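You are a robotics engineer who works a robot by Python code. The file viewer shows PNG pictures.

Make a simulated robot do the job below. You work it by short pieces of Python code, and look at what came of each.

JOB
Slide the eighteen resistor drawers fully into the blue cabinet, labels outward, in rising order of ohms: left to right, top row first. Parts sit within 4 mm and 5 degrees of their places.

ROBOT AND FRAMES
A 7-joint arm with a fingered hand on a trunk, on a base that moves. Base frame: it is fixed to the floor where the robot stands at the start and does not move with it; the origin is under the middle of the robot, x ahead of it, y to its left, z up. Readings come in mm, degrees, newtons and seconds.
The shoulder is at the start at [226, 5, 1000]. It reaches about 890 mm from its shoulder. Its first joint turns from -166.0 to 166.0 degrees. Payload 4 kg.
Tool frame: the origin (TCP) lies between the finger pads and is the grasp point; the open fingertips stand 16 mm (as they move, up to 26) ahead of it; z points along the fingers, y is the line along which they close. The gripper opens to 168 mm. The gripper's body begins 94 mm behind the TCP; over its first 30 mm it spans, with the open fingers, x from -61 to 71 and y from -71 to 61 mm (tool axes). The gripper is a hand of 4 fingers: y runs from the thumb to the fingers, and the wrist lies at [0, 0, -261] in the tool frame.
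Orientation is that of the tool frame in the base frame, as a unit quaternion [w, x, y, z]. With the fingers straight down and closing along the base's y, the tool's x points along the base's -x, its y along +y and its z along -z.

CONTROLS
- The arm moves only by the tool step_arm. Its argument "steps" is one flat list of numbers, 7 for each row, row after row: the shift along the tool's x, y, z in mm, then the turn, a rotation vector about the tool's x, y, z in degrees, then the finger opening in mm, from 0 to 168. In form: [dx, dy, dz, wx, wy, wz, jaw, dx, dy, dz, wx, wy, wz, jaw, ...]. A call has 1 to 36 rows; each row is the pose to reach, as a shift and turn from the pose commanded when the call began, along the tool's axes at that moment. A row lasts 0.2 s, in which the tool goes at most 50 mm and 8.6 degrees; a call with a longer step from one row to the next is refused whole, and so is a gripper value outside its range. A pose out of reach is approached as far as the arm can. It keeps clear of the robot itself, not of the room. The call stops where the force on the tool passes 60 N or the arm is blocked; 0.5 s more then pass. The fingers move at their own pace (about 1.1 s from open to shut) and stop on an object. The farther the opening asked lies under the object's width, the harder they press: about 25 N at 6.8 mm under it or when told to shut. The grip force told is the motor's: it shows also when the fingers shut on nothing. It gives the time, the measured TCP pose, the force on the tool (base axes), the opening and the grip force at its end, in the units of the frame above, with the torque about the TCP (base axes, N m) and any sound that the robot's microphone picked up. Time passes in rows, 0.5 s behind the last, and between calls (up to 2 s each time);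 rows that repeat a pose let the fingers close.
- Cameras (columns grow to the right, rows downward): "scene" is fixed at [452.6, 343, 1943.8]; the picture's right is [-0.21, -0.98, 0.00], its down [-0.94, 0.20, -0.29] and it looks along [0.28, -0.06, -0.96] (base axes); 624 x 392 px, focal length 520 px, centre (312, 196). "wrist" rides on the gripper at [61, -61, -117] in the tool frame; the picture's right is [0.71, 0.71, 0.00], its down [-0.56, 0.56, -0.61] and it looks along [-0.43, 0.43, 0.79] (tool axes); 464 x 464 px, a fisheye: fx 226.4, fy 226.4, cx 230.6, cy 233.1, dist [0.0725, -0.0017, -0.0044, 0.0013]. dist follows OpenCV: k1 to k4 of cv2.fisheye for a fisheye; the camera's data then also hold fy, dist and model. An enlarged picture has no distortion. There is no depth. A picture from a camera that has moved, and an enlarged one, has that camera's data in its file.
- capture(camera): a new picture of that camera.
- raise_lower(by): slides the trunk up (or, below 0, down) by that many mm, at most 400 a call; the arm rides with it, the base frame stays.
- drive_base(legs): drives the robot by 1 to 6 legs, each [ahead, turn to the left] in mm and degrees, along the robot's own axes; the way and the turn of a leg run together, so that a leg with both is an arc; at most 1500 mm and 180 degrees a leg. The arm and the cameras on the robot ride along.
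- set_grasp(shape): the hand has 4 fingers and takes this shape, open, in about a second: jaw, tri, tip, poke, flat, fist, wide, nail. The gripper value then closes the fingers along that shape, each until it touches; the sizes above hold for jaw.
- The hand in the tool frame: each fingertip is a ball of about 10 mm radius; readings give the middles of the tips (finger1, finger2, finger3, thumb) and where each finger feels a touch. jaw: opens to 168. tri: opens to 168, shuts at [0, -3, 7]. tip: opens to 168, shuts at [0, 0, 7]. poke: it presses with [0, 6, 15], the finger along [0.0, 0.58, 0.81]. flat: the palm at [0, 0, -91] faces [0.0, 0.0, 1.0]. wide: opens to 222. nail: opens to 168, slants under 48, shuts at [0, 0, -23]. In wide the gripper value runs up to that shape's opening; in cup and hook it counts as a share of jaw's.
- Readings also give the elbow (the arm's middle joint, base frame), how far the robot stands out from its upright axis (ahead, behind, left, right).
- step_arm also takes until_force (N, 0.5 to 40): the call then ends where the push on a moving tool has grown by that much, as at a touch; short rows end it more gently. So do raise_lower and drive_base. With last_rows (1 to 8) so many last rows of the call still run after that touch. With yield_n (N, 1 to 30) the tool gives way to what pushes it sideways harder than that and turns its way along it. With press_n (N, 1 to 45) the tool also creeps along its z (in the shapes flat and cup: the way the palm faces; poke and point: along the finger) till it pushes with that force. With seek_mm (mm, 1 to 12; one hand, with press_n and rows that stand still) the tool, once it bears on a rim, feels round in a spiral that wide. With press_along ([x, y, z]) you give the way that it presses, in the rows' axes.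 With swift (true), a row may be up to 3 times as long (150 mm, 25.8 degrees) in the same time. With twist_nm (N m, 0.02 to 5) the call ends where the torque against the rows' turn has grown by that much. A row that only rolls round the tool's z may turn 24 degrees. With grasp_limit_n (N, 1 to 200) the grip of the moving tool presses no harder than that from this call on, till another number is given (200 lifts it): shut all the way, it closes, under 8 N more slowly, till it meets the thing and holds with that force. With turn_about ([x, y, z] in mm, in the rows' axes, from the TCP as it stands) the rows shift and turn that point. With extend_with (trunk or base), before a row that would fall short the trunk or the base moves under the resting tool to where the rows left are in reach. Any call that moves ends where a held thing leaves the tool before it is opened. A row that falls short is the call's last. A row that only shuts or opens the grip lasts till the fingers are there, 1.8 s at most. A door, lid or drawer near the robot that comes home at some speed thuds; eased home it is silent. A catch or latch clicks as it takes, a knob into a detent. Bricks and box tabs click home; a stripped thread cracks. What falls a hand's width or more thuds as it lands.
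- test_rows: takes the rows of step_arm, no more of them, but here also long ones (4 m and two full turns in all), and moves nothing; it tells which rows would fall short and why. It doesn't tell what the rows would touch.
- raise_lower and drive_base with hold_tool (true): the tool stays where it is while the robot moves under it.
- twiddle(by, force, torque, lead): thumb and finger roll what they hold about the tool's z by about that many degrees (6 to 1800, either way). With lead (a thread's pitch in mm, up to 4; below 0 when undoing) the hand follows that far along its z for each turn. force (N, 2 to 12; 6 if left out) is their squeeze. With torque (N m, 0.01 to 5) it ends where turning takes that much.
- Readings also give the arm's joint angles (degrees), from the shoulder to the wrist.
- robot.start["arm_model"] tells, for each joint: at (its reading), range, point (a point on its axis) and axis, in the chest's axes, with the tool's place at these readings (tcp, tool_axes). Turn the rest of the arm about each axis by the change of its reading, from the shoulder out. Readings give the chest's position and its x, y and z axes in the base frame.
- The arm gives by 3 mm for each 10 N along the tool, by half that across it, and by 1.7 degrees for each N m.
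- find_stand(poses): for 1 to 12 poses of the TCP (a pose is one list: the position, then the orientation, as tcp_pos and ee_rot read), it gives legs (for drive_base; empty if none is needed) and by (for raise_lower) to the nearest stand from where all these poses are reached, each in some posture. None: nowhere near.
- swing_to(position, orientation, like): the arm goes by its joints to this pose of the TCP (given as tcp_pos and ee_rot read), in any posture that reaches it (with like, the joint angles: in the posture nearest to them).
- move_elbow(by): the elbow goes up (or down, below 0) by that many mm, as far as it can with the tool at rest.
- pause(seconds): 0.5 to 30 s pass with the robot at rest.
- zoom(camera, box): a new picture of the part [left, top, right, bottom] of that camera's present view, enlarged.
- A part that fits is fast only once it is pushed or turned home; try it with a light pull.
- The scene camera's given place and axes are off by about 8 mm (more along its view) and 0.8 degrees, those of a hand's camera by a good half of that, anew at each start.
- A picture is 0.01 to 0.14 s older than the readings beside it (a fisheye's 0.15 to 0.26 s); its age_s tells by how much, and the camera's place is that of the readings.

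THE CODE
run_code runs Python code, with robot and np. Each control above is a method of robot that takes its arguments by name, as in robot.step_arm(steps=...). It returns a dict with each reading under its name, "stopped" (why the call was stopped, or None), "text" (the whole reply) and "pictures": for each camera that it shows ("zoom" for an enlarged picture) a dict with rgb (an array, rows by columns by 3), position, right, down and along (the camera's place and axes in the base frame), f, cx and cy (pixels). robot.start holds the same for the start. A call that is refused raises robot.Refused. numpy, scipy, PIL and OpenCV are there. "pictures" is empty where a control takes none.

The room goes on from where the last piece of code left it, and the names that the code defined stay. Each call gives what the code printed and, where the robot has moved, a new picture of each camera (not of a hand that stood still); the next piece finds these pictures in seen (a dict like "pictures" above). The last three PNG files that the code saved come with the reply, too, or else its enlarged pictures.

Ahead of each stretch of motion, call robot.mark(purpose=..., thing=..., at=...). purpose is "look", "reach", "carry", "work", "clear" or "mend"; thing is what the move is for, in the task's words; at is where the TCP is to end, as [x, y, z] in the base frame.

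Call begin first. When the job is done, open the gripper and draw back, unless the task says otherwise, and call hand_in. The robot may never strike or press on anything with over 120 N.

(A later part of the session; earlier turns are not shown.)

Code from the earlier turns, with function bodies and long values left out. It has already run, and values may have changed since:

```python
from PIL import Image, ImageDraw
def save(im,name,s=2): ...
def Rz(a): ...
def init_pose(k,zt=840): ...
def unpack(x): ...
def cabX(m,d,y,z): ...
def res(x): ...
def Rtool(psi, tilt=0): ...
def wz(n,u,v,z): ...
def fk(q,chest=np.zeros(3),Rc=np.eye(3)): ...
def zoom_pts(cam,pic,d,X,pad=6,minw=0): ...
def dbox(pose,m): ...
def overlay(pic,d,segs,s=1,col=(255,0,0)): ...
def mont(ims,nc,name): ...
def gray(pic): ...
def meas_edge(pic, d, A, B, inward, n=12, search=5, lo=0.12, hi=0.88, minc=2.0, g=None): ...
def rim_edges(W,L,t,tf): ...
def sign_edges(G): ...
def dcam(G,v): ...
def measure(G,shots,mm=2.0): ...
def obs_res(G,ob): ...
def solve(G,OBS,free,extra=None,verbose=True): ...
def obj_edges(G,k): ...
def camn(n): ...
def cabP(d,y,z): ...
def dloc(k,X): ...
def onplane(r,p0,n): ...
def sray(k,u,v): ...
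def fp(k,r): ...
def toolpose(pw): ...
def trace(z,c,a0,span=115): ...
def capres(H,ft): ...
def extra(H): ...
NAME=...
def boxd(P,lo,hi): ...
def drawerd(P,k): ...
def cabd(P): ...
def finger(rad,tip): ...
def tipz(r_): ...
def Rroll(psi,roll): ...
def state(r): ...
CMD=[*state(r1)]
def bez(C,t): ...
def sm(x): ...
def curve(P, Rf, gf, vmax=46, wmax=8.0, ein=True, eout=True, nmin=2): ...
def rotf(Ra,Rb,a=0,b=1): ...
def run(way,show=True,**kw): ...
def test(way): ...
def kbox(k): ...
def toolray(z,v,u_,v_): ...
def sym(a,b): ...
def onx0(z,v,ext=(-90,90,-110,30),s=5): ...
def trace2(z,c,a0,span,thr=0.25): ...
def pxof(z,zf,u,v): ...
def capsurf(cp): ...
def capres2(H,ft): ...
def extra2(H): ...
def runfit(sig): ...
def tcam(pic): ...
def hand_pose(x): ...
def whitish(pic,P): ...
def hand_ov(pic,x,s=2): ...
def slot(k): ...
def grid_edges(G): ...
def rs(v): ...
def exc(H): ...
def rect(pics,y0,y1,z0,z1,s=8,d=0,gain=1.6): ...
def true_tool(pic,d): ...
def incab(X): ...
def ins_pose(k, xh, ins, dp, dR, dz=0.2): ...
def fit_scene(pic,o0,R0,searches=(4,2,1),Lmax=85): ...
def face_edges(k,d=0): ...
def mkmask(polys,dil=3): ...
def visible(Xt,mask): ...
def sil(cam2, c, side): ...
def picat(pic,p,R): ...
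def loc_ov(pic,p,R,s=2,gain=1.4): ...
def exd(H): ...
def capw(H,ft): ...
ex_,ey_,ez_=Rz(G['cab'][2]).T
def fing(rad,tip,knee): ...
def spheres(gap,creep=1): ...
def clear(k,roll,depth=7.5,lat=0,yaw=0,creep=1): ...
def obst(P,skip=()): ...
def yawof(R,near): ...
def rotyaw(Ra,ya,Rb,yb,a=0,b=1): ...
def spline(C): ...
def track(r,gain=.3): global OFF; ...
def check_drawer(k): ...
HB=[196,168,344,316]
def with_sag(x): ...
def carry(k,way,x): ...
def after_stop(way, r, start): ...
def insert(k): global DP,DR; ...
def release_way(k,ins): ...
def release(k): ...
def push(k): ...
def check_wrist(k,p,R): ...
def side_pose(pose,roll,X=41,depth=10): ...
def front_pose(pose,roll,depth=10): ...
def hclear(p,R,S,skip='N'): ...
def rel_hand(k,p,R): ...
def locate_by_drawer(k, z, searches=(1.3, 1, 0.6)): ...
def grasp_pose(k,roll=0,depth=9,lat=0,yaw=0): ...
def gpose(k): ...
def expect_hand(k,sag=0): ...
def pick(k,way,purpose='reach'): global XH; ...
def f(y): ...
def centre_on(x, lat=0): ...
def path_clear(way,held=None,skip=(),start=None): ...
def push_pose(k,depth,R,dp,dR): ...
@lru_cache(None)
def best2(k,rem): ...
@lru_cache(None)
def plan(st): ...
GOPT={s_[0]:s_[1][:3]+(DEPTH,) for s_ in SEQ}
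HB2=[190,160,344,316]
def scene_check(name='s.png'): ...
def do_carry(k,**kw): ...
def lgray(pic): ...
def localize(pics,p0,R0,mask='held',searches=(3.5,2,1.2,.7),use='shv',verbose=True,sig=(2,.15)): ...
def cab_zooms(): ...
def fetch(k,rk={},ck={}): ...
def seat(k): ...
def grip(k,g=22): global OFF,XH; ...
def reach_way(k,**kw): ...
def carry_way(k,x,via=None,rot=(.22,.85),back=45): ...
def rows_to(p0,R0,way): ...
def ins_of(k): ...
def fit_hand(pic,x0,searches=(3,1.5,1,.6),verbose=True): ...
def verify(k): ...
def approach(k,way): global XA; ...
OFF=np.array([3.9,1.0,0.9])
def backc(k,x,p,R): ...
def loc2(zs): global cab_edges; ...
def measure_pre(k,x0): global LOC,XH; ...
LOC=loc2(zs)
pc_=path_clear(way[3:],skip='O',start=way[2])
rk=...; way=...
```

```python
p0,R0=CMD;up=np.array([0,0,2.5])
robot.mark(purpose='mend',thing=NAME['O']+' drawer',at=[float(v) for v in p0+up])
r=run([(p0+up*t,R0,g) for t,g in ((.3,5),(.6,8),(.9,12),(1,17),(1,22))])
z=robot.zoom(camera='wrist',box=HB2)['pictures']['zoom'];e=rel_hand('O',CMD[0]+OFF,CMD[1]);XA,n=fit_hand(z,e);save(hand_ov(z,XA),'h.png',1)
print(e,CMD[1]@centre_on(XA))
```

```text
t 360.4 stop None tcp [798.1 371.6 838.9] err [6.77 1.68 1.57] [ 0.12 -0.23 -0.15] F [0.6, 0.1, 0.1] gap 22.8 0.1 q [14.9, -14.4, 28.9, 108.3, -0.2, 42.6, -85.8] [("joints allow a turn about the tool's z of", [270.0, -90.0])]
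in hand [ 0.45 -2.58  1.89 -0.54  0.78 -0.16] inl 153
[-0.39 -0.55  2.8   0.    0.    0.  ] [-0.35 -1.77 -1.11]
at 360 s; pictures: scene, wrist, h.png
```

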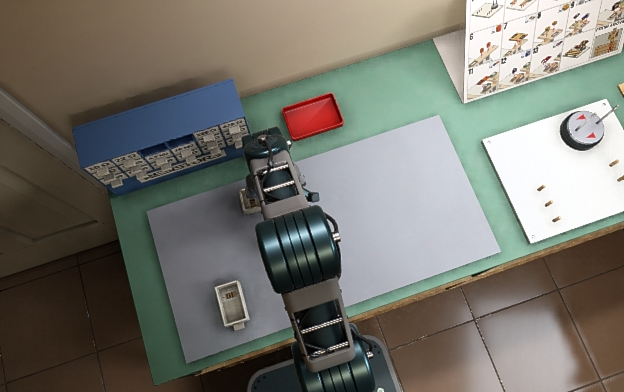

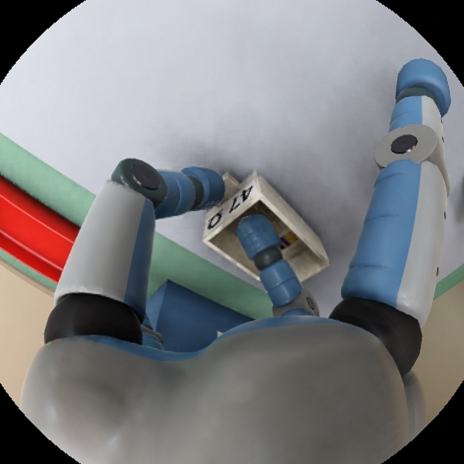

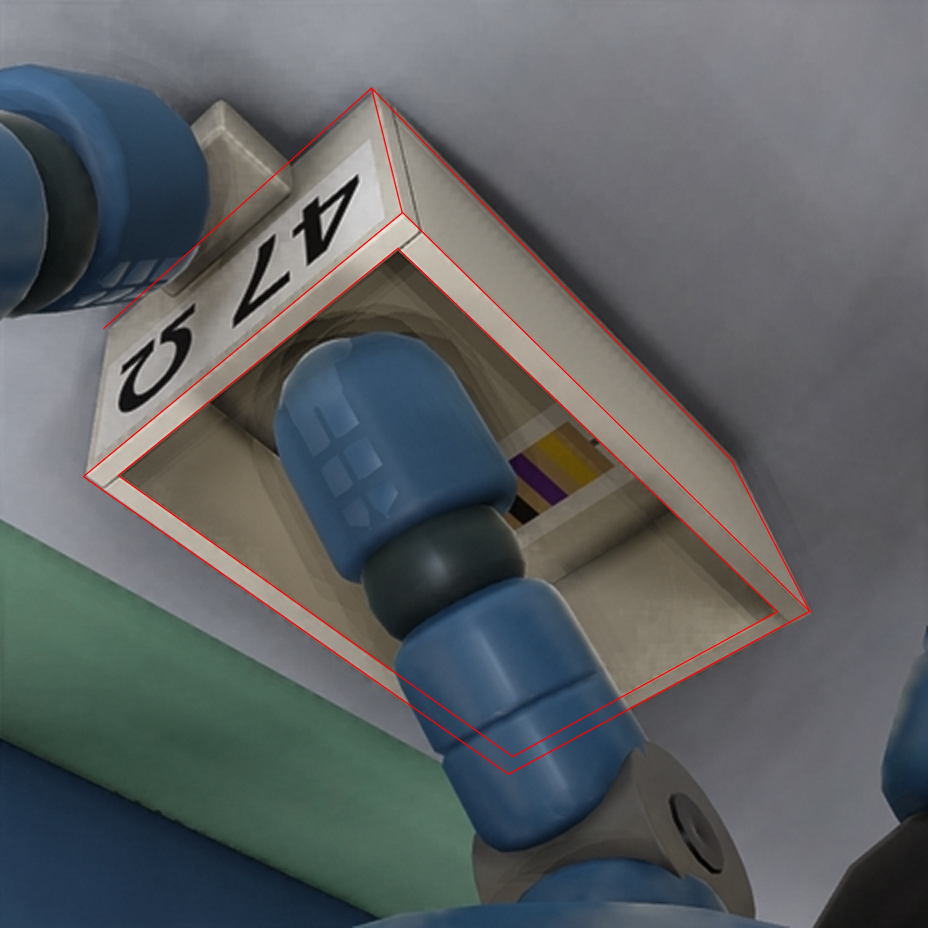

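```python
DEPTH=5.3
p0,R0=CMD;sh=centre_on(XA);pg=p0+R0@sh;print(pg-p0)
robot.mark(purpose='mend',thing=NAME['O']+' drawer',at=[float(v) for v in pg])
r=run([(p0+(pg-p0)*.8,R0,22),(pg,R0,22),(pg,R0,0)],grasp_limit_n=12)
e=np.r_[XA[:3]-sh,XA[3:]];z=robot.zoom(camera='wrist',box=HB)['pictures']['zoom'];XH,n=fit_hand(z,e);save(hand_ov(z,XH),'h.png',1)
OFF=np.array([6.3,1.0,0.9])
if n>85 and abs(XH[4]-e[4])<3.5 and r['finger_gap']<4: print(do_carry('O',rot=(.18,.75),via=[cabP(-150,-110,965)],back=50))
```

```text
[-0.35 -1.77 -0.91]
t 362.2 stop None tcp [797.1 369.9 838.4] err [6.12 1.74 1.98] [ 0.12 -0.23 -0.15] F [0.4, -0.2, 0.2] gap 0.7 11.4 q [15.1, -14.4, 28.8, 108.6, -0.2, 42.4, -86.1] [('touch', [None, [0.0, 4.8, 6.0], None, [0.8, 1.3, 6.2]]), ("joints allow a turn about the tool's z of", [270.0, -90.0])]
in hand [-0.59  0.02  1.66 -0.46  0.84 -0.16] inl 126
17 every row is in reach {'cab': (10.1, 16)}
t 365.8 stop None tcp [800.5 584.8 989.5] err [6.86 1.3  0.16] [-0.05  0.28  0.16] F [-0.5, 0.0, -0.2] gap 1.4 12.0 q [-14.4, -2.9, 21.5, 86.2, 0.2, 70.3, 15.9] [('touch', [None, [-0.2, 4.1, 4.7], None, [0.0, 1.3, 6.0]]), ("joints allow a turn about the tool's z of", [160.0, -190.0])]
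in hand [-0.68  0.41 -0.08 -0.16  2.99 -0.21] inl 84
loc [-2.09 -0.33 -0.77 -0.05  0.04  0.08] sd [0.74 0.56 0.58] {'d': (26, -0.04, 0.32), 'h': (6, 0.46, 0.46), 's': (4, 1.84, 1.84), 'v': (2, -0.33, 0.33)}
loc [ 0.4  -0.47 -2.68 -0.16  0.27  0.04] sd [0.35 0.26 0.41] {'d': (168, -0.31, 0.54), 'h': (7, 0.83, 0.83), 's': (3, 4.63, 4.63), 'v': (1, -0.06, 0.06)}
back centre [-12.75  -0.23  -1.23] tilt [0.21 0.82 0.03] true-cmd [ 4.12 -0.31 -1.05] true-tcp [-2.73 -1.61 -1.21]
True
at 366 s; pictures: scene, wrist, h.png
```

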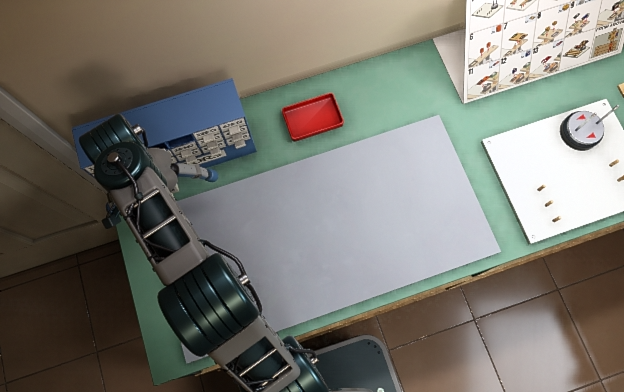

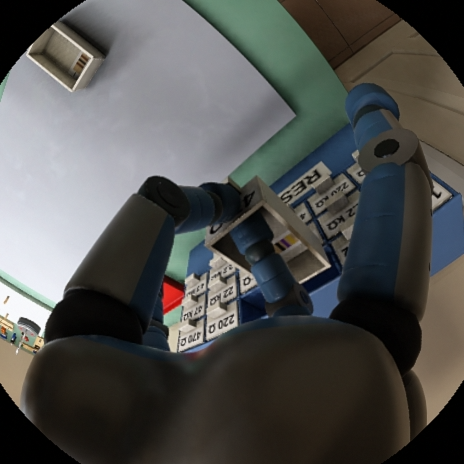

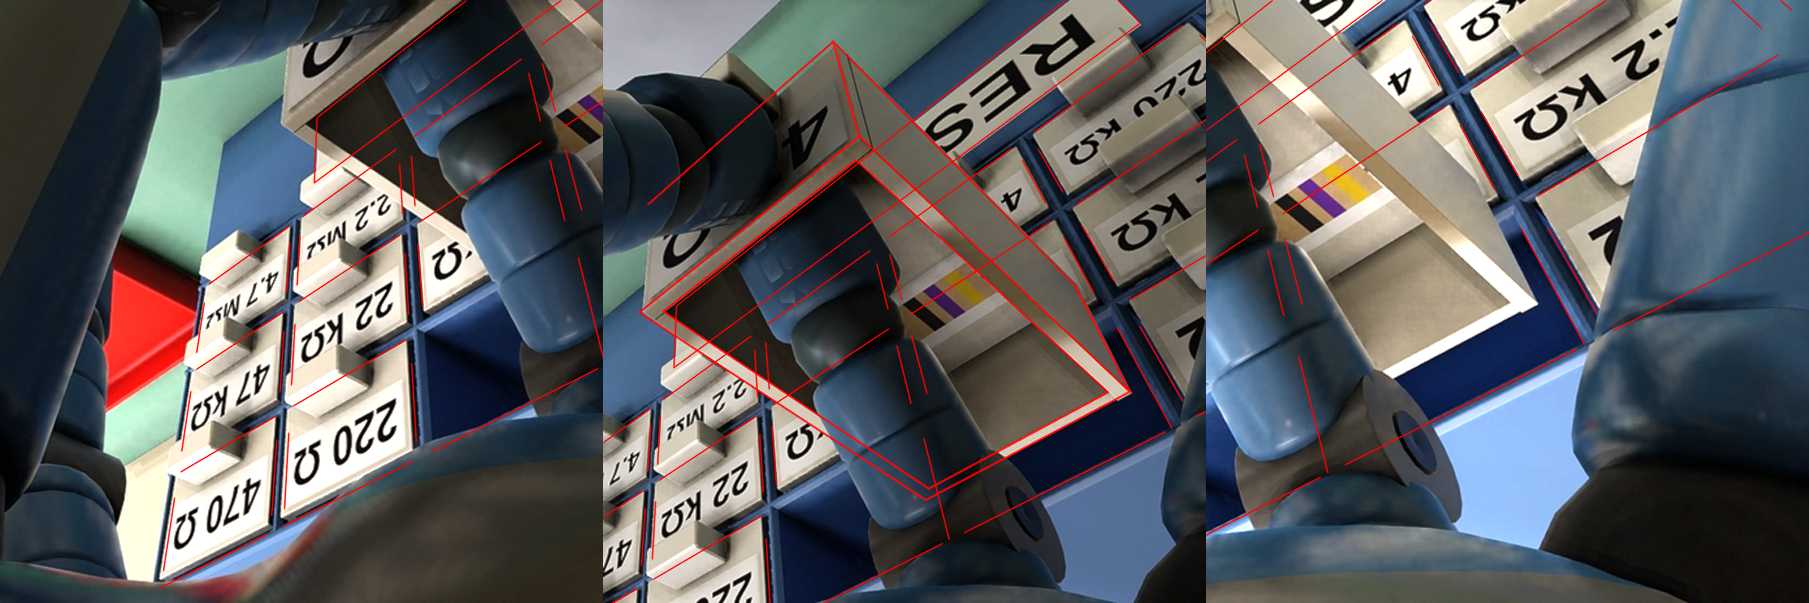

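```python
def cab_zooms():
    return [robot.zoom(camera='wrist',box=b)['pictures']['zoom'] for b in ([155,215,270,355],[280,200,360,325],[405,150,464,350],[262,145,362,235])]
print(measure_pre('O',XH))
for box in (HB,[190,170,340,320]):
    z=robot.zoom(camera='wrist',box=box)['pictures']['zoom'];x,n=fit_hand(z,XH);print(backc('O',x,*LOC[:2]))
```

```text
in hand [-0.68  0.41 -0.08 -0.15  2.99 -0.21] inl 84
loc [-2.7  -0.84  0.03 -0.08  0.14  0.1 ] sd [0.67 0.46 0.47] {'d': (44, 0.66, 0.66), 'h': (6, -0.13, 0.13), 's': (53, -0.1, 0.25), 'v': (1, 1.52, 1.52)}
loc [-0.15 -0.83 -1.87 -0.11  0.48  0.24] sd [0.22 0.23 0.29] {'d': (242, -0.24, 0.98), 'h': (8, 0.95, 0.95), 's': (55, -0.54, 0.54), 'v': (1, 0.14, 0.14)}
back centre [-13.42  -0.41  -0.65] tilt [0.24 0.97 0.14] true-cmd [ 3.54 -0.75 -0.24] true-tcp [-3.31 -2.04 -0.4 ]
True
in hand [-0.68  0.41 -0.09 -0.15  3.   -0.21] inl 84
[-13.42  -0.41  -0.65]
in hand [-0.62  0.42 -0.19 -0.08  3.07 -0.26] inl 89
[-13.43  -0.4   -0.66]
at 366 s; pictures: h.png
```

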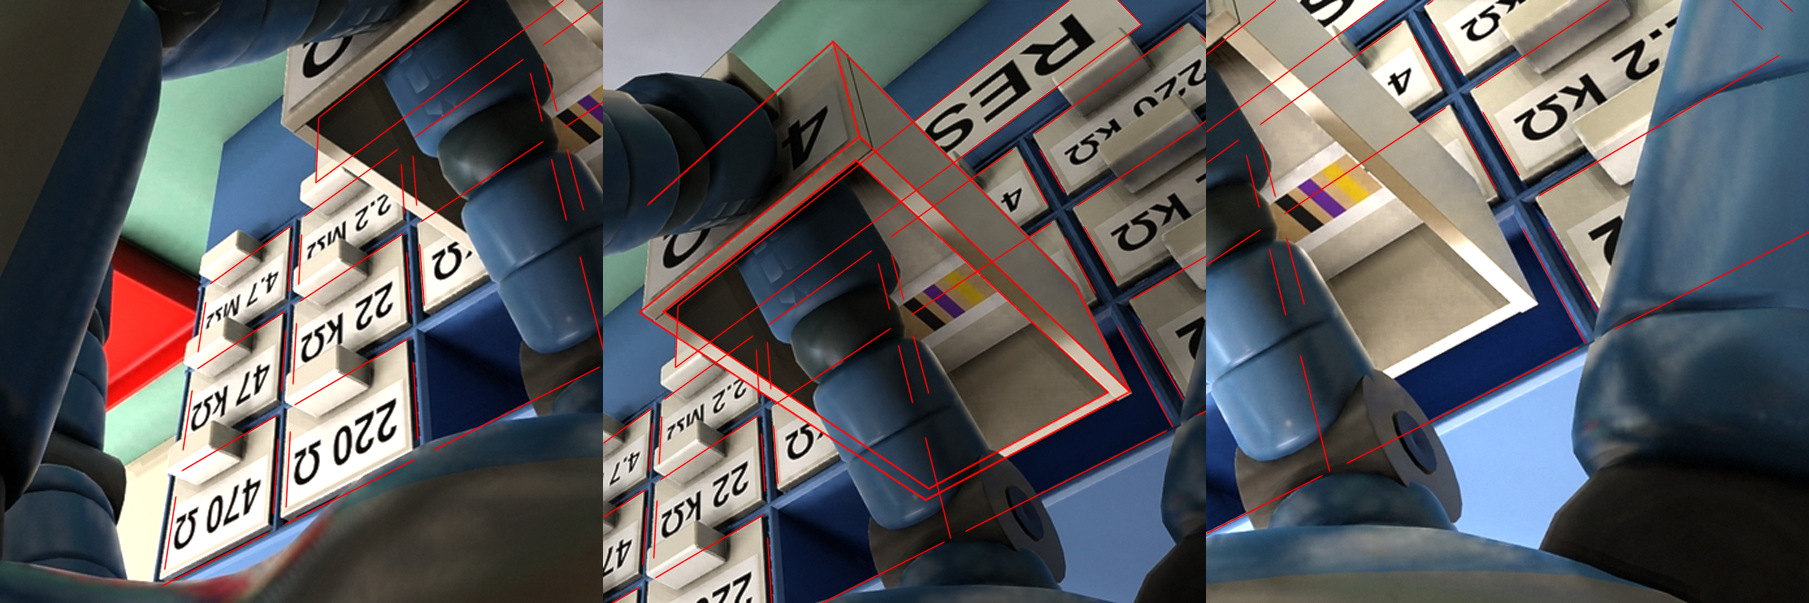

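```python
t_=seat('O')
if t_ is not None and t_>-9.5:
    check_drawer('B')
    way=reach_way('B');print(len(way),path_clear(way,skip='B'),path_clear(way[3:],skip='B',start=way[2]),test(way).split('\n')[0])
```

```text
t 368.6 stop None tcp [855.8 591.2 989.1] err [6.51 0.28 0.36] [-0.19  0.45  0.12] F [-0.5, 0.9, -0.9] gap 0.5 11.4 q [-13.9, -2.3, 33.8, 67.5, 2.7, 75.8, 12.7] [('touch', [None, [-0.9, 3.7, 4.6], None, [0.3, 1.3, 6.2]]), ("joints allow a turn about the tool's z of", [160.0, -190.0])]
t 371.1 stop None tcp [744.1 576.8 981.4] err [6.18 0.02 0.98] [ 0.26  0.07 -0.23] F [0.0, -0.4, -0.7] gap 166.8 0.1 q [-15.5, -4.3, 9.9, 104.0, 1.5, 63.4, 18.1] [("joints allow a turn about the tool's z of", [160.0, -200.0])]
t 374.7 stop stopped in row 15: the force on the tool changed by as much as was asked; the commanded pose now lies on the row's line, as far along as the tool got tcp [796.3 584.8 981.7] err [-0.99  0.85  1.28] [ 0.18  0.15 -0.39] F [-3.8, -1.3, -1.3] gap 167.3 0.0 q [-14.5, -3.4, 20.5, 89.5, 1.5, 67.4, 16.2] [('touch', [None, [-0.1, 98.7, 13.1], None, None]), ("joints allow a turn about the tool's z of", [160.0, -190.0]), ('stopped in row 15', "the force on the tool changed by as much as was asked; the commanded pose now lies on the row's line, as far along as the tool got")]
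loc [-0.09 -2.2  -0.2   0.2   0.11 -0.42] sd [0.24 0.16 0.29] {'d': (315, -0.04, 0.47), 's': (139, 0.26, 0.4), 'v': (20, 0.12, 0.17)}
tip depth [-5.38 -0.78  5.73] true-cmd [ 6.8  -0.46  0.37] true-tcp [ 0.41 -2.2  -0.9 ]
B moved by [-1.17  1.83 -1.65] inliers 4
14 {'cab': (-2.8, 0), 'tab22': (7.2, 0)} {} every row is in reach
at 375 s; pictures: scene, wrist, v.png
```

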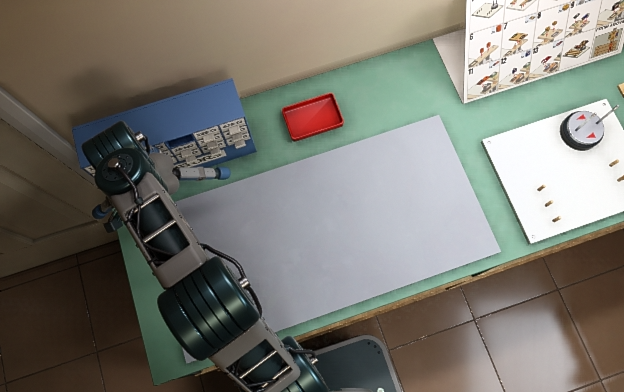

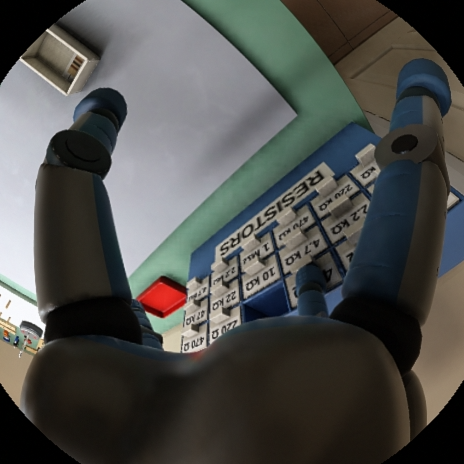

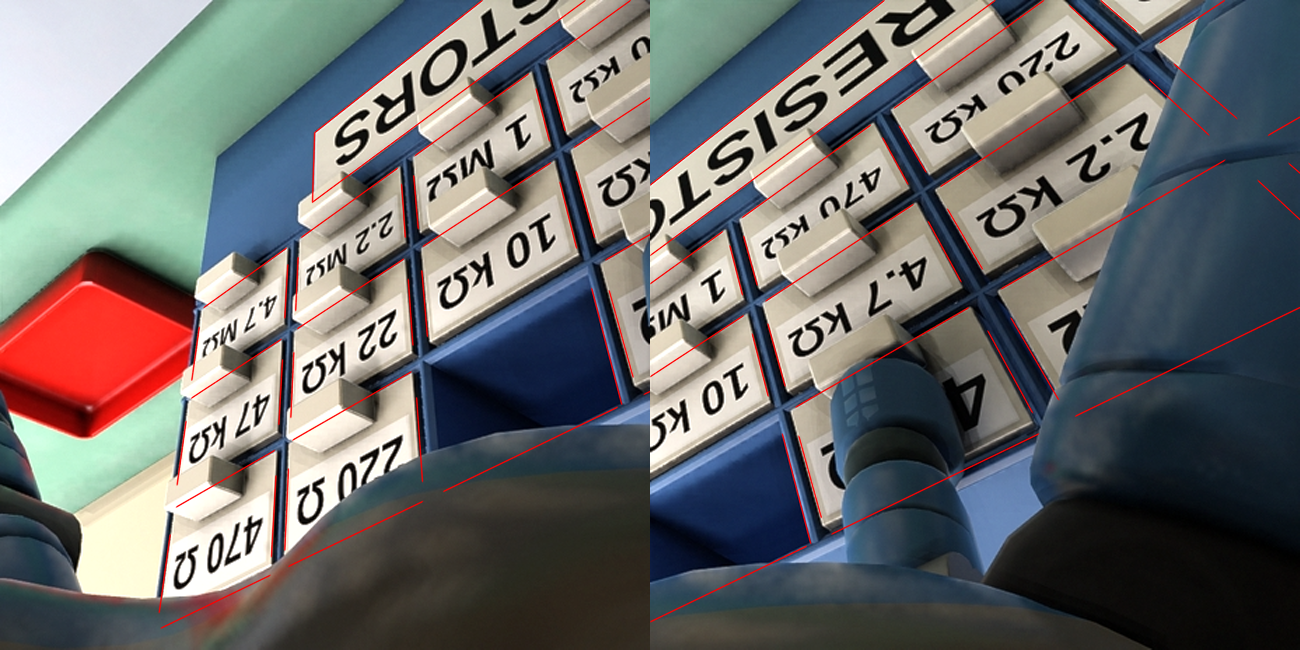

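```python
def grip(k,g=22):
    global XH
    p0,R0=CMD;pg=p0+R0@centre_on(XA,GOPT[k][1]);print('z asked',pg[2]);pg[2]=np.clip(pg[2],835.8,836.3);sh=R0.T@(pg-p0)
    robot.mark(purpose='reach',thing=NAME[k]+' drawer',at=[float(v) for v in pg])
    r=run([(p0+(pg-p0)*.8,R0,g),(pg,R0,g),(pg,R0,0)],grasp_limit_n=12);print(r['fingertips'])
    if 'touch' not in r: return False
    e=np.r_[XA[:3]-sh,XA[3:]];z=robot.zoom(camera='wrist',box=HB)['pictures']['zoom'];XH,n=fit_hand(z,e);save(hand_ov(z,XH),'h.png',1)
    return n>70 and abs(XH[4]-e[4])<3.5 and r['finger_gap']<4
print(fetch('B'))
```

```text
14 every row is in reach {'cab': (-2.8, 0), 'tab22': (7.2, 0)}
t 379.6 stop None tcp [539.1 508.5 840.5] err [7.36 2.83 0.69] [ 0.09 -0.24  0.24] F [0.6, 0.7, 0.4] gap 22.4 0.1 q [36.1, -89.1, 10.4, 136.5, 0.1, 33.0, 53.6] [("joints allow a turn about the tool's z of", [120.0, -220.0])]
in hand [ 0.78 -1.86  4.84 -0.72  0.79 -0.49] inl 146
shift [-1.09  0.61 -3.86] turn off [-0.72  0.79 -0.49] grip z by tcp 836.6424554611139
z asked 835.9513583240101
t 381.4 stop None tcp [538.3 508.3 836.4] err [7.65 2.02 0.45] [ 0.17 -0.15  0.08] F [0.2, 0.0, -1.0] gap 0.0 11.8 q [35.9, -89.2, 11.1, 136.8, 0.1, 31.9, 54.0] [('touch', [None, [-0.1, 2.0, 7.0], None, [0.5, -1.3, 6.4]]), ("joints allow a turn about the tool's z of", [120.0, -220.0])]
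[[119.8, -0.1, -9.8], [0.5, 8.7, 6.3], [-119.7, 0.0, -8.8], [0.4, -8.5, 6.3]]
in hand [ 0.19 -1.11  0.47 -0.55  1.16 -0.35] inl 136
13 every row is in reach {'cab': (10.1, 12)}
t 384.6 stop None tcp [807.8 528.9 991. ] err [6.45 1.11 2.61] [-0.05 -0.14  0.13] F [-0.2, 0.4, -0.9] gap 1.0 11.4 q [26.8, -51.2, 29.2, 74.8, 2.2, 73.4, 21.1] [('touch', [None, [0.4, 2.1, 6.2], None, [-0.5, -1.5, 6.0]]), ("joints allow a turn about the tool's z of", [150.0, -190.0])]
in hand [ 0.57 -0.46 -1.08 -0.42  5.7  -0.21] inl 91
loc [ 0.89  0.68  0.85 -0.03 -0.01  0.07] sd [0.67 0.87 0.49] {'d': (35, 0.37, 0.44), 'h': (6, -0.01, 0.01), 's': (73, 0.04, 0.07)}
loc [ 2.88 -0.58 -0.41 -0.14  0.25  0.1 ] sd [0.2  0.24 0.25] {'d': (213, -0.06, 0.63), 'h': (20, 0.37, 0.49), 's': (71, 0.04, 0.21)}
back centre [-10.71   0.57  -2.14] tilt [0.04 3.17 0.25] true-cmd [6.85 0.14 1.48] true-tcp [ 0.4  -0.97 -1.13]
True
at 385 s; pictures: scene, wrist, h.png
```

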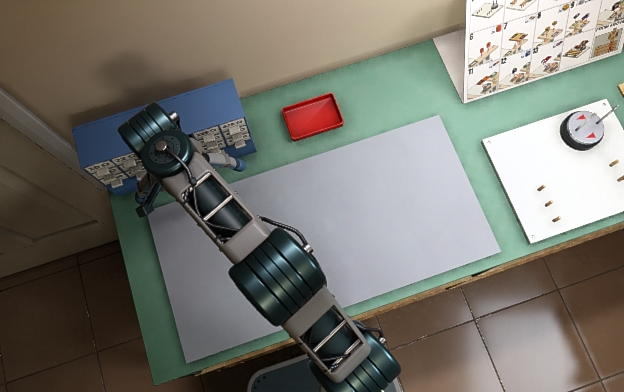

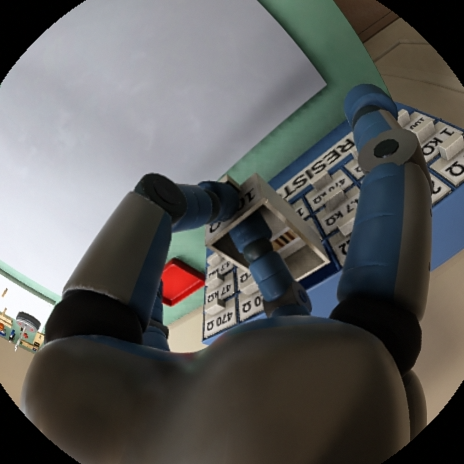

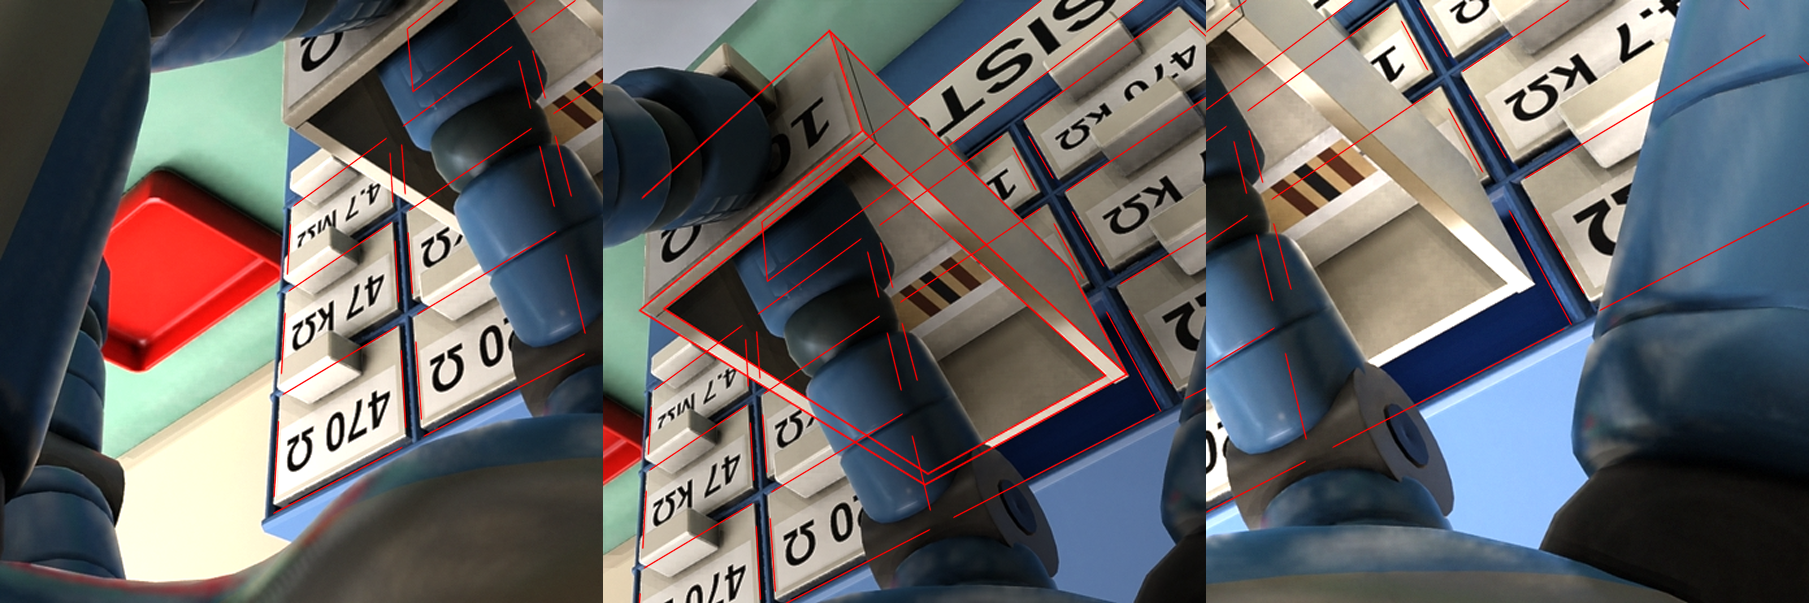

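```python
xs_=[]
for box in (HB,[190,170,340,320],[195,165,345,315]):
    z=robot.zoom(camera='wrist',box=box)['pictures']['zoom'];x,n=fit_hand(z,XH);print(backc('B',x,*LOC[:2]))
    if n>80: xs_.append(x)
XH=np.mean(xs_,0)
p,R,_=LOC;p0,R0=CMD;pA,RA=ins_pose('B',XH,-6,p-p0,R@R0.T)
robot.mark(purpose='carry',thing=NAME['B']+' drawer',at=[float(v) for v in pA+ex_*49])
r=run([(p0+(pA-p0)*.55,rotf(R0,RA)(.6),0),(pA,RA,0),(pA+ex_*.3,RA,0)])
print(measure_pre('B',XH))
```

```text
in hand [ 0.52 -0.47 -1.01 -0.42  5.64 -0.17] inl 85
[-10.7    0.57  -2.12]
in hand [ 0.57 -0.44 -1.08 -0.41  5.7  -0.21] inl 88
[-10.7    0.57  -2.13]
in hand [ 0.61 -0.48 -1.1  -0.48  5.68 -0.24] inl 89
[-10.73   0.54  -2.1 ]
t 385.5 stop None tcp [812.2 528.4 987.5] err [6.79 0.31 1.38] [-0.2  -0.09 -0.04] F [-0.4, 1.1, 0.1] gap 0.3 11.9 q [27.9, -54.0, 27.6, 77.9, 6.2, 68.9, 19.3] [('touch', [None, [-0.4, 1.3, 6.0], None, [0.1, -1.5, 6.1]]), ("joints allow a turn about the tool's z of", [150.0, -190.0])]
in hand [ 0.41 -0.23 -0.36 -0.77  5.11 -0.13] inl 112
loc [-0.65 -0.08  0.79  0.11  0.07 -0.15] sd [0.81 1.99 0.62] {'d': (31, 0.48, 0.49), 's': (66, -0.12, 0.23)}
loc [ 1.4   0.26 -0.61 -0.01  0.36 -0.12] sd [0.2  0.23 0.23] {'d': (205, 0.15, 0.68), 'h': (24, 0.4, 0.4), 's': (65, -0.26, 0.51)}
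back centre [-5.76 -0.14 -0.81] tilt [-0.23 -0.33 -0.14] true-cmd [6.36 0.36 0.64] true-tcp [-0.43  0.04 -0.74]
True
at 386 s; pictures: scene, wrist, h.png
```

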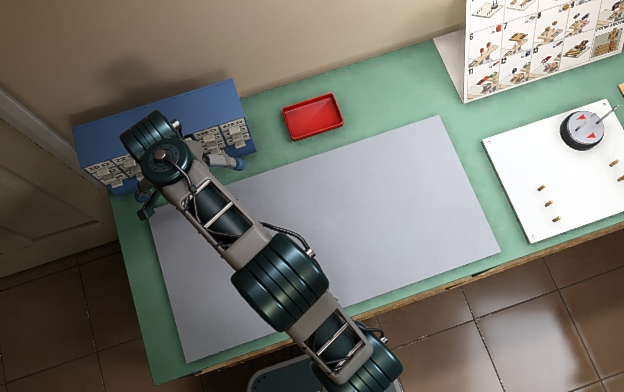

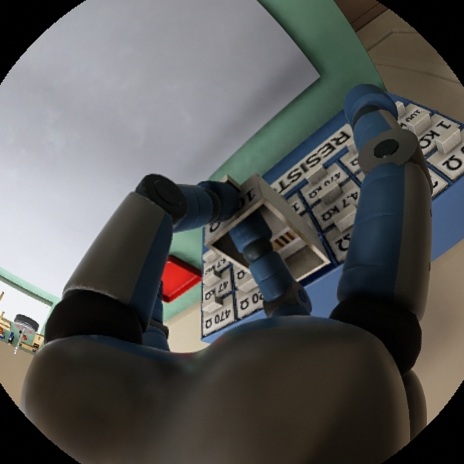

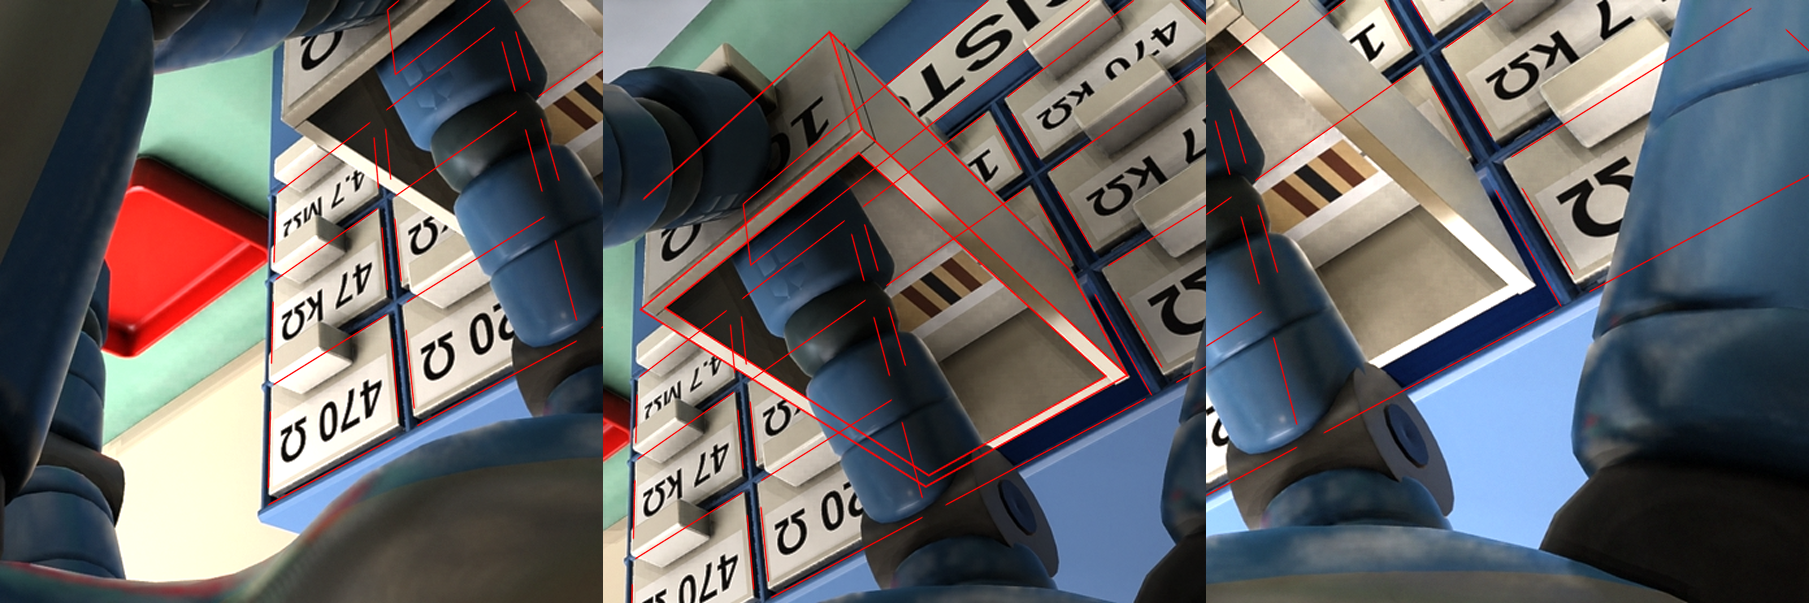

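```python
LOC=(LOC[0]+np.array([-1.0,0,.7]),LOC[1],LOC[2])
t_=seat('B');print(t_)
```

```text
t 388.3 stop None tcp [862.4 536.5 989.1] err [7.48 2.68 2.18] [-0.34  0.13 -0.17] F [-1.0, -0.2, -0.1] gap 0.3 12.5 q [21.0, -42.8, 36.5, 63.6, 5.5, 74.7, 15.4] [('touch', [None, [0.5, 2.1, 5.1], None, [-0.2, -0.6, 7.3]]), ("joints allow a turn about the tool's z of", [160.0, -180.0])]
t 390.8 stop None tcp [749.8 522.8 980.2] err [7.05 2.13 1.36] [ 0.02  0.1  -0.11] F [0.0, 0.3, -0.7] gap 166.4 0.1 q [33.1, -62.8, 20.9, 89.3, 3.3, 67.2, 25.8] [("joints allow a turn about the tool's z of", [150.0, -190.0])]
t 394.5 stop stopped in row 16: the force on the tool changed by as much as was asked; the commanded pose now lies on the row's line, as far along as the tool got tcp [802.4 529.7 981.3] err [0.28 1.85 2.46] [ 0.27  0.04 -0.03] F [-3.4, 0.1, 0.4] gap 167.4 0.1 q [27.7, -53.2, 28.8, 77.3, 3.4, 71.2, 21.4] [('touch', [None, [-0.8, 97.9, 13.3], None, None]), ("joints allow a turn about the tool's z of", [150.0, -190.0]), ('stopped in row 16', "the force on the tool changed by as much as was asked; the commanded pose now lies on the row's line, as far along as the tool got")]
loc [ 1.18 -1.93 -0.69 -0.01 -0.01 -0.01] sd [0.27 0.21 0.29] {'d': (286, 0.02, 0.56), 's': (100, 0.36, 0.4)}
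tip depth [-4.63 -0.04  4.99] true-cmd [7.97 0.65 1.07] true-tcp [ 1.68 -1.93 -1.39]
-4.625988805681713
at 395 s; pictures: scene, wrist, v.png
```

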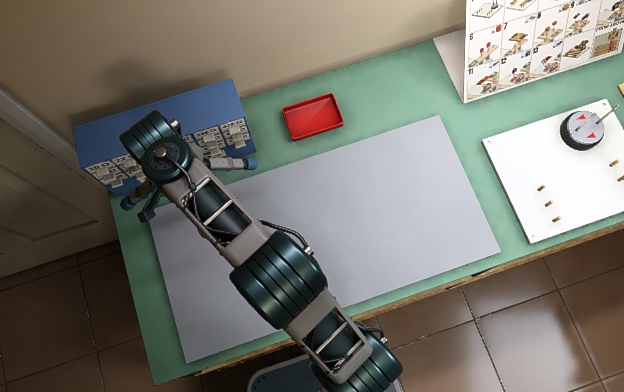

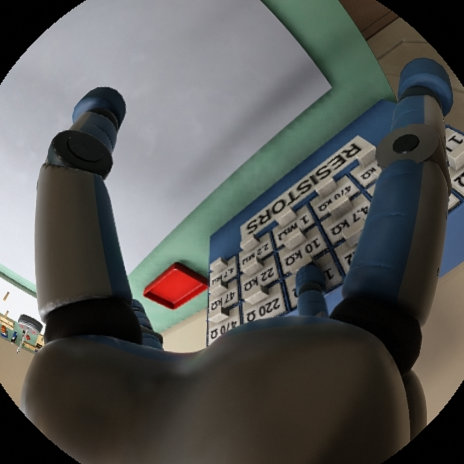

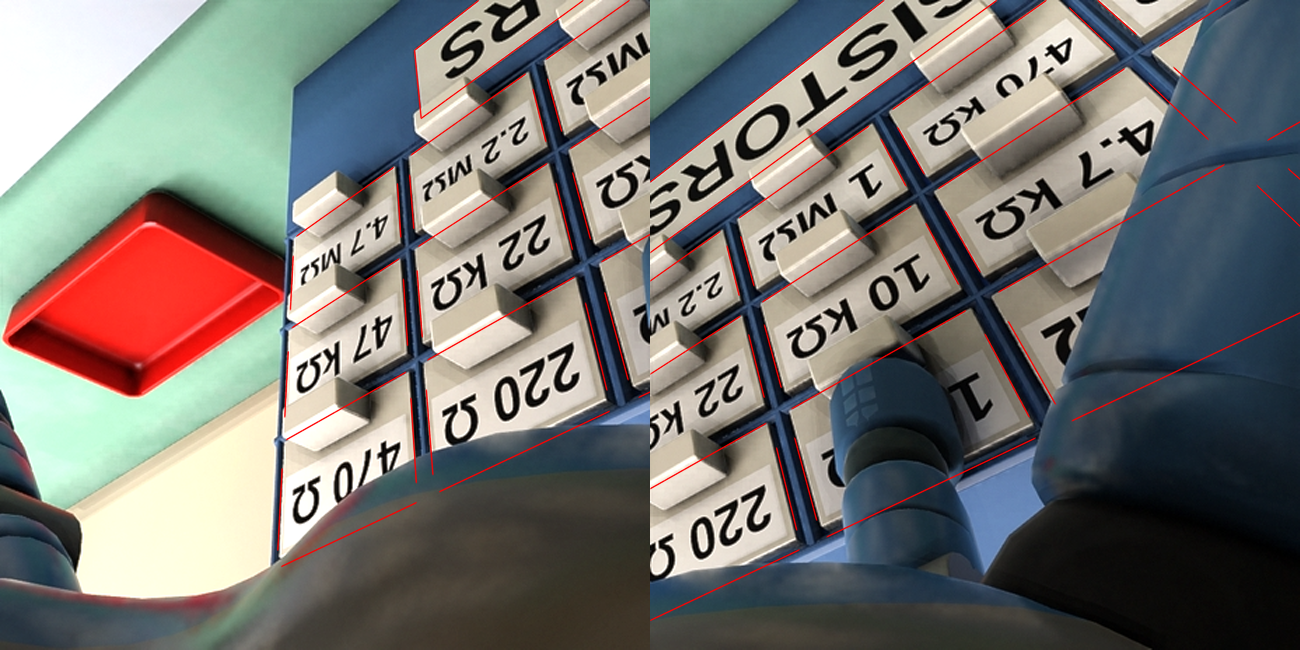

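```python
p0,R0=CMD;p1=p0-ex_*5+[0,0,3];pe=p0-ex_*185-ey_*40+[0,0,50]
S=spline([p1,p1-ex_*25+[0,0,3],p1-ex_*70+[0,0,12],pe])
way=[(p1,R0,168)]+curve(S,lambda t:R0,lambda t:168,vmax=42)
print(path_clear(way),test(way).split('\n')[0])
robot.mark(purpose='clear',thing='blue cabinet',at=[float(v) for v in pe])
r=run(way)
scene_check('s.png')
```

```text
{'cab': (-2.2, 0), 'tab32': (6.3, 0)} every row is in reach
t 396.7 stop None tcp [ 622.8  467.3 1029.9] err [5.55 2.09 1.06] [ 0.27  0.04 -0.03] F [0.9, 0.3, 0.0] gap 168.2 0.1 q [39.5, -76.9, -6.1, 112.9, 5.0, 70.7, 31.8] [("joints allow a turn about the tool's z of", [140.0, -200.0])]
at 397 s; pictures: scene, wrist, s.png
```

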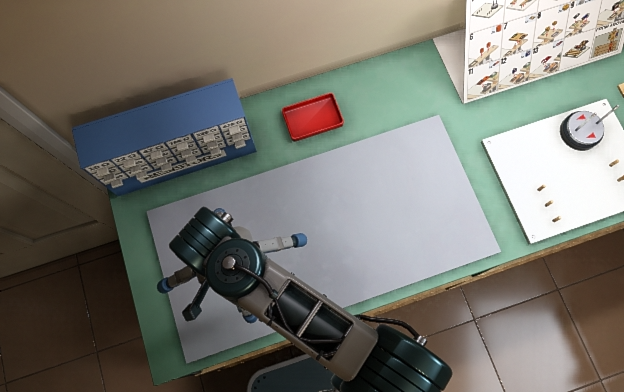

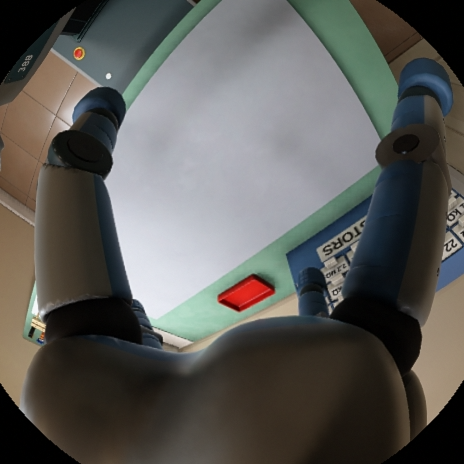

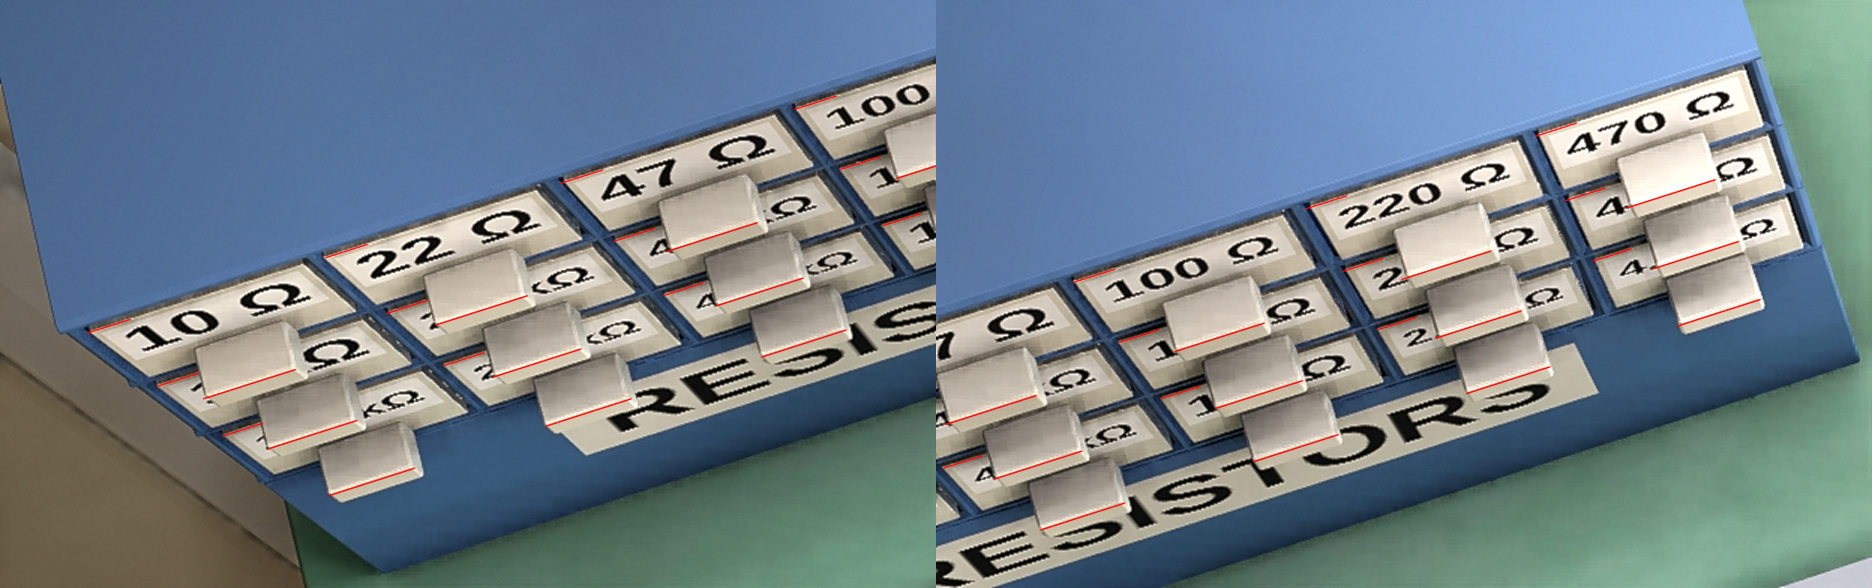

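```python
a=robot.start['pictures']['scene']['rgb'];b=robot.capture(camera='scene')['pictures']['scene']['rgb']
Image.fromarray(np.hstack([a,b]).astype(np.uint8)).resize((1872,588),Image.BICUBIC).save('s.png')
```

```text
at 397 s; pictures: s.png
```

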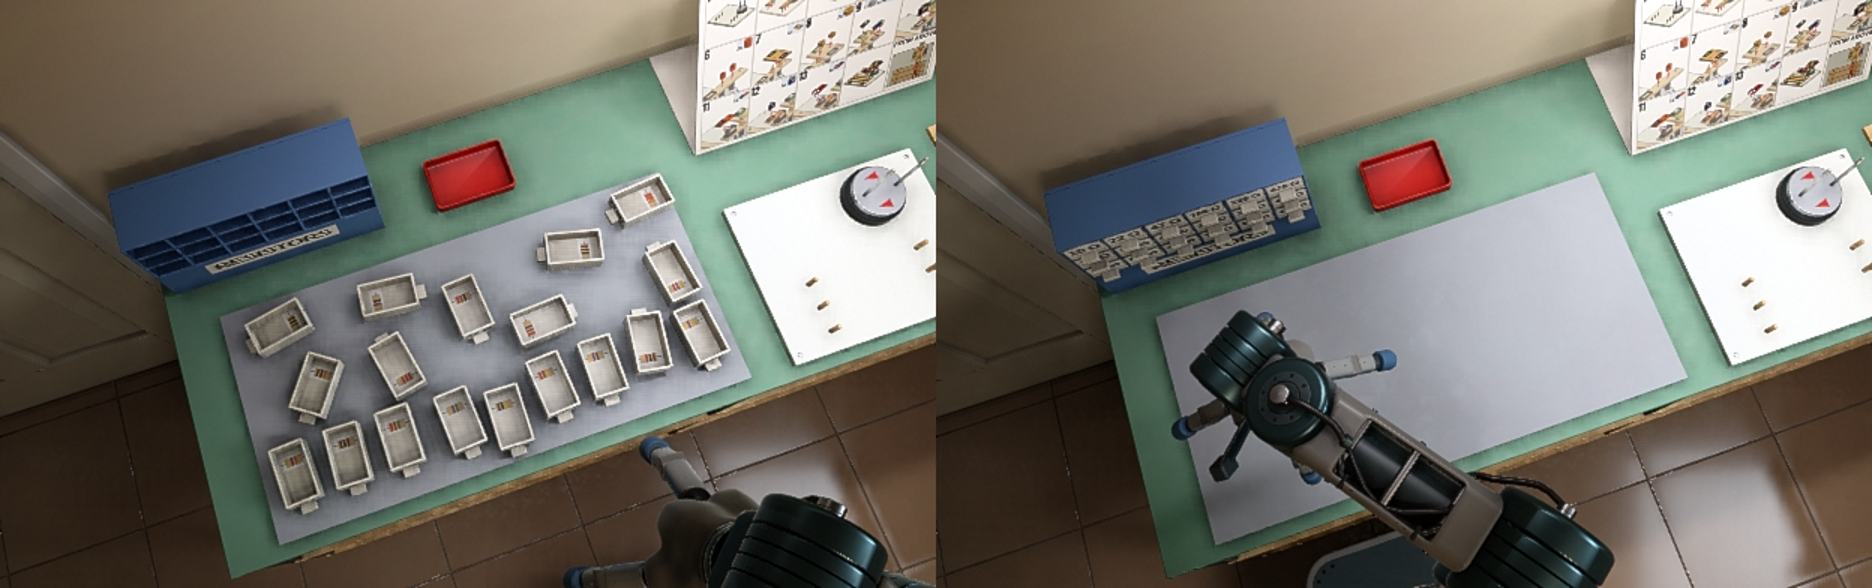

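Request:
hand_in()

```text
Handed in.
```

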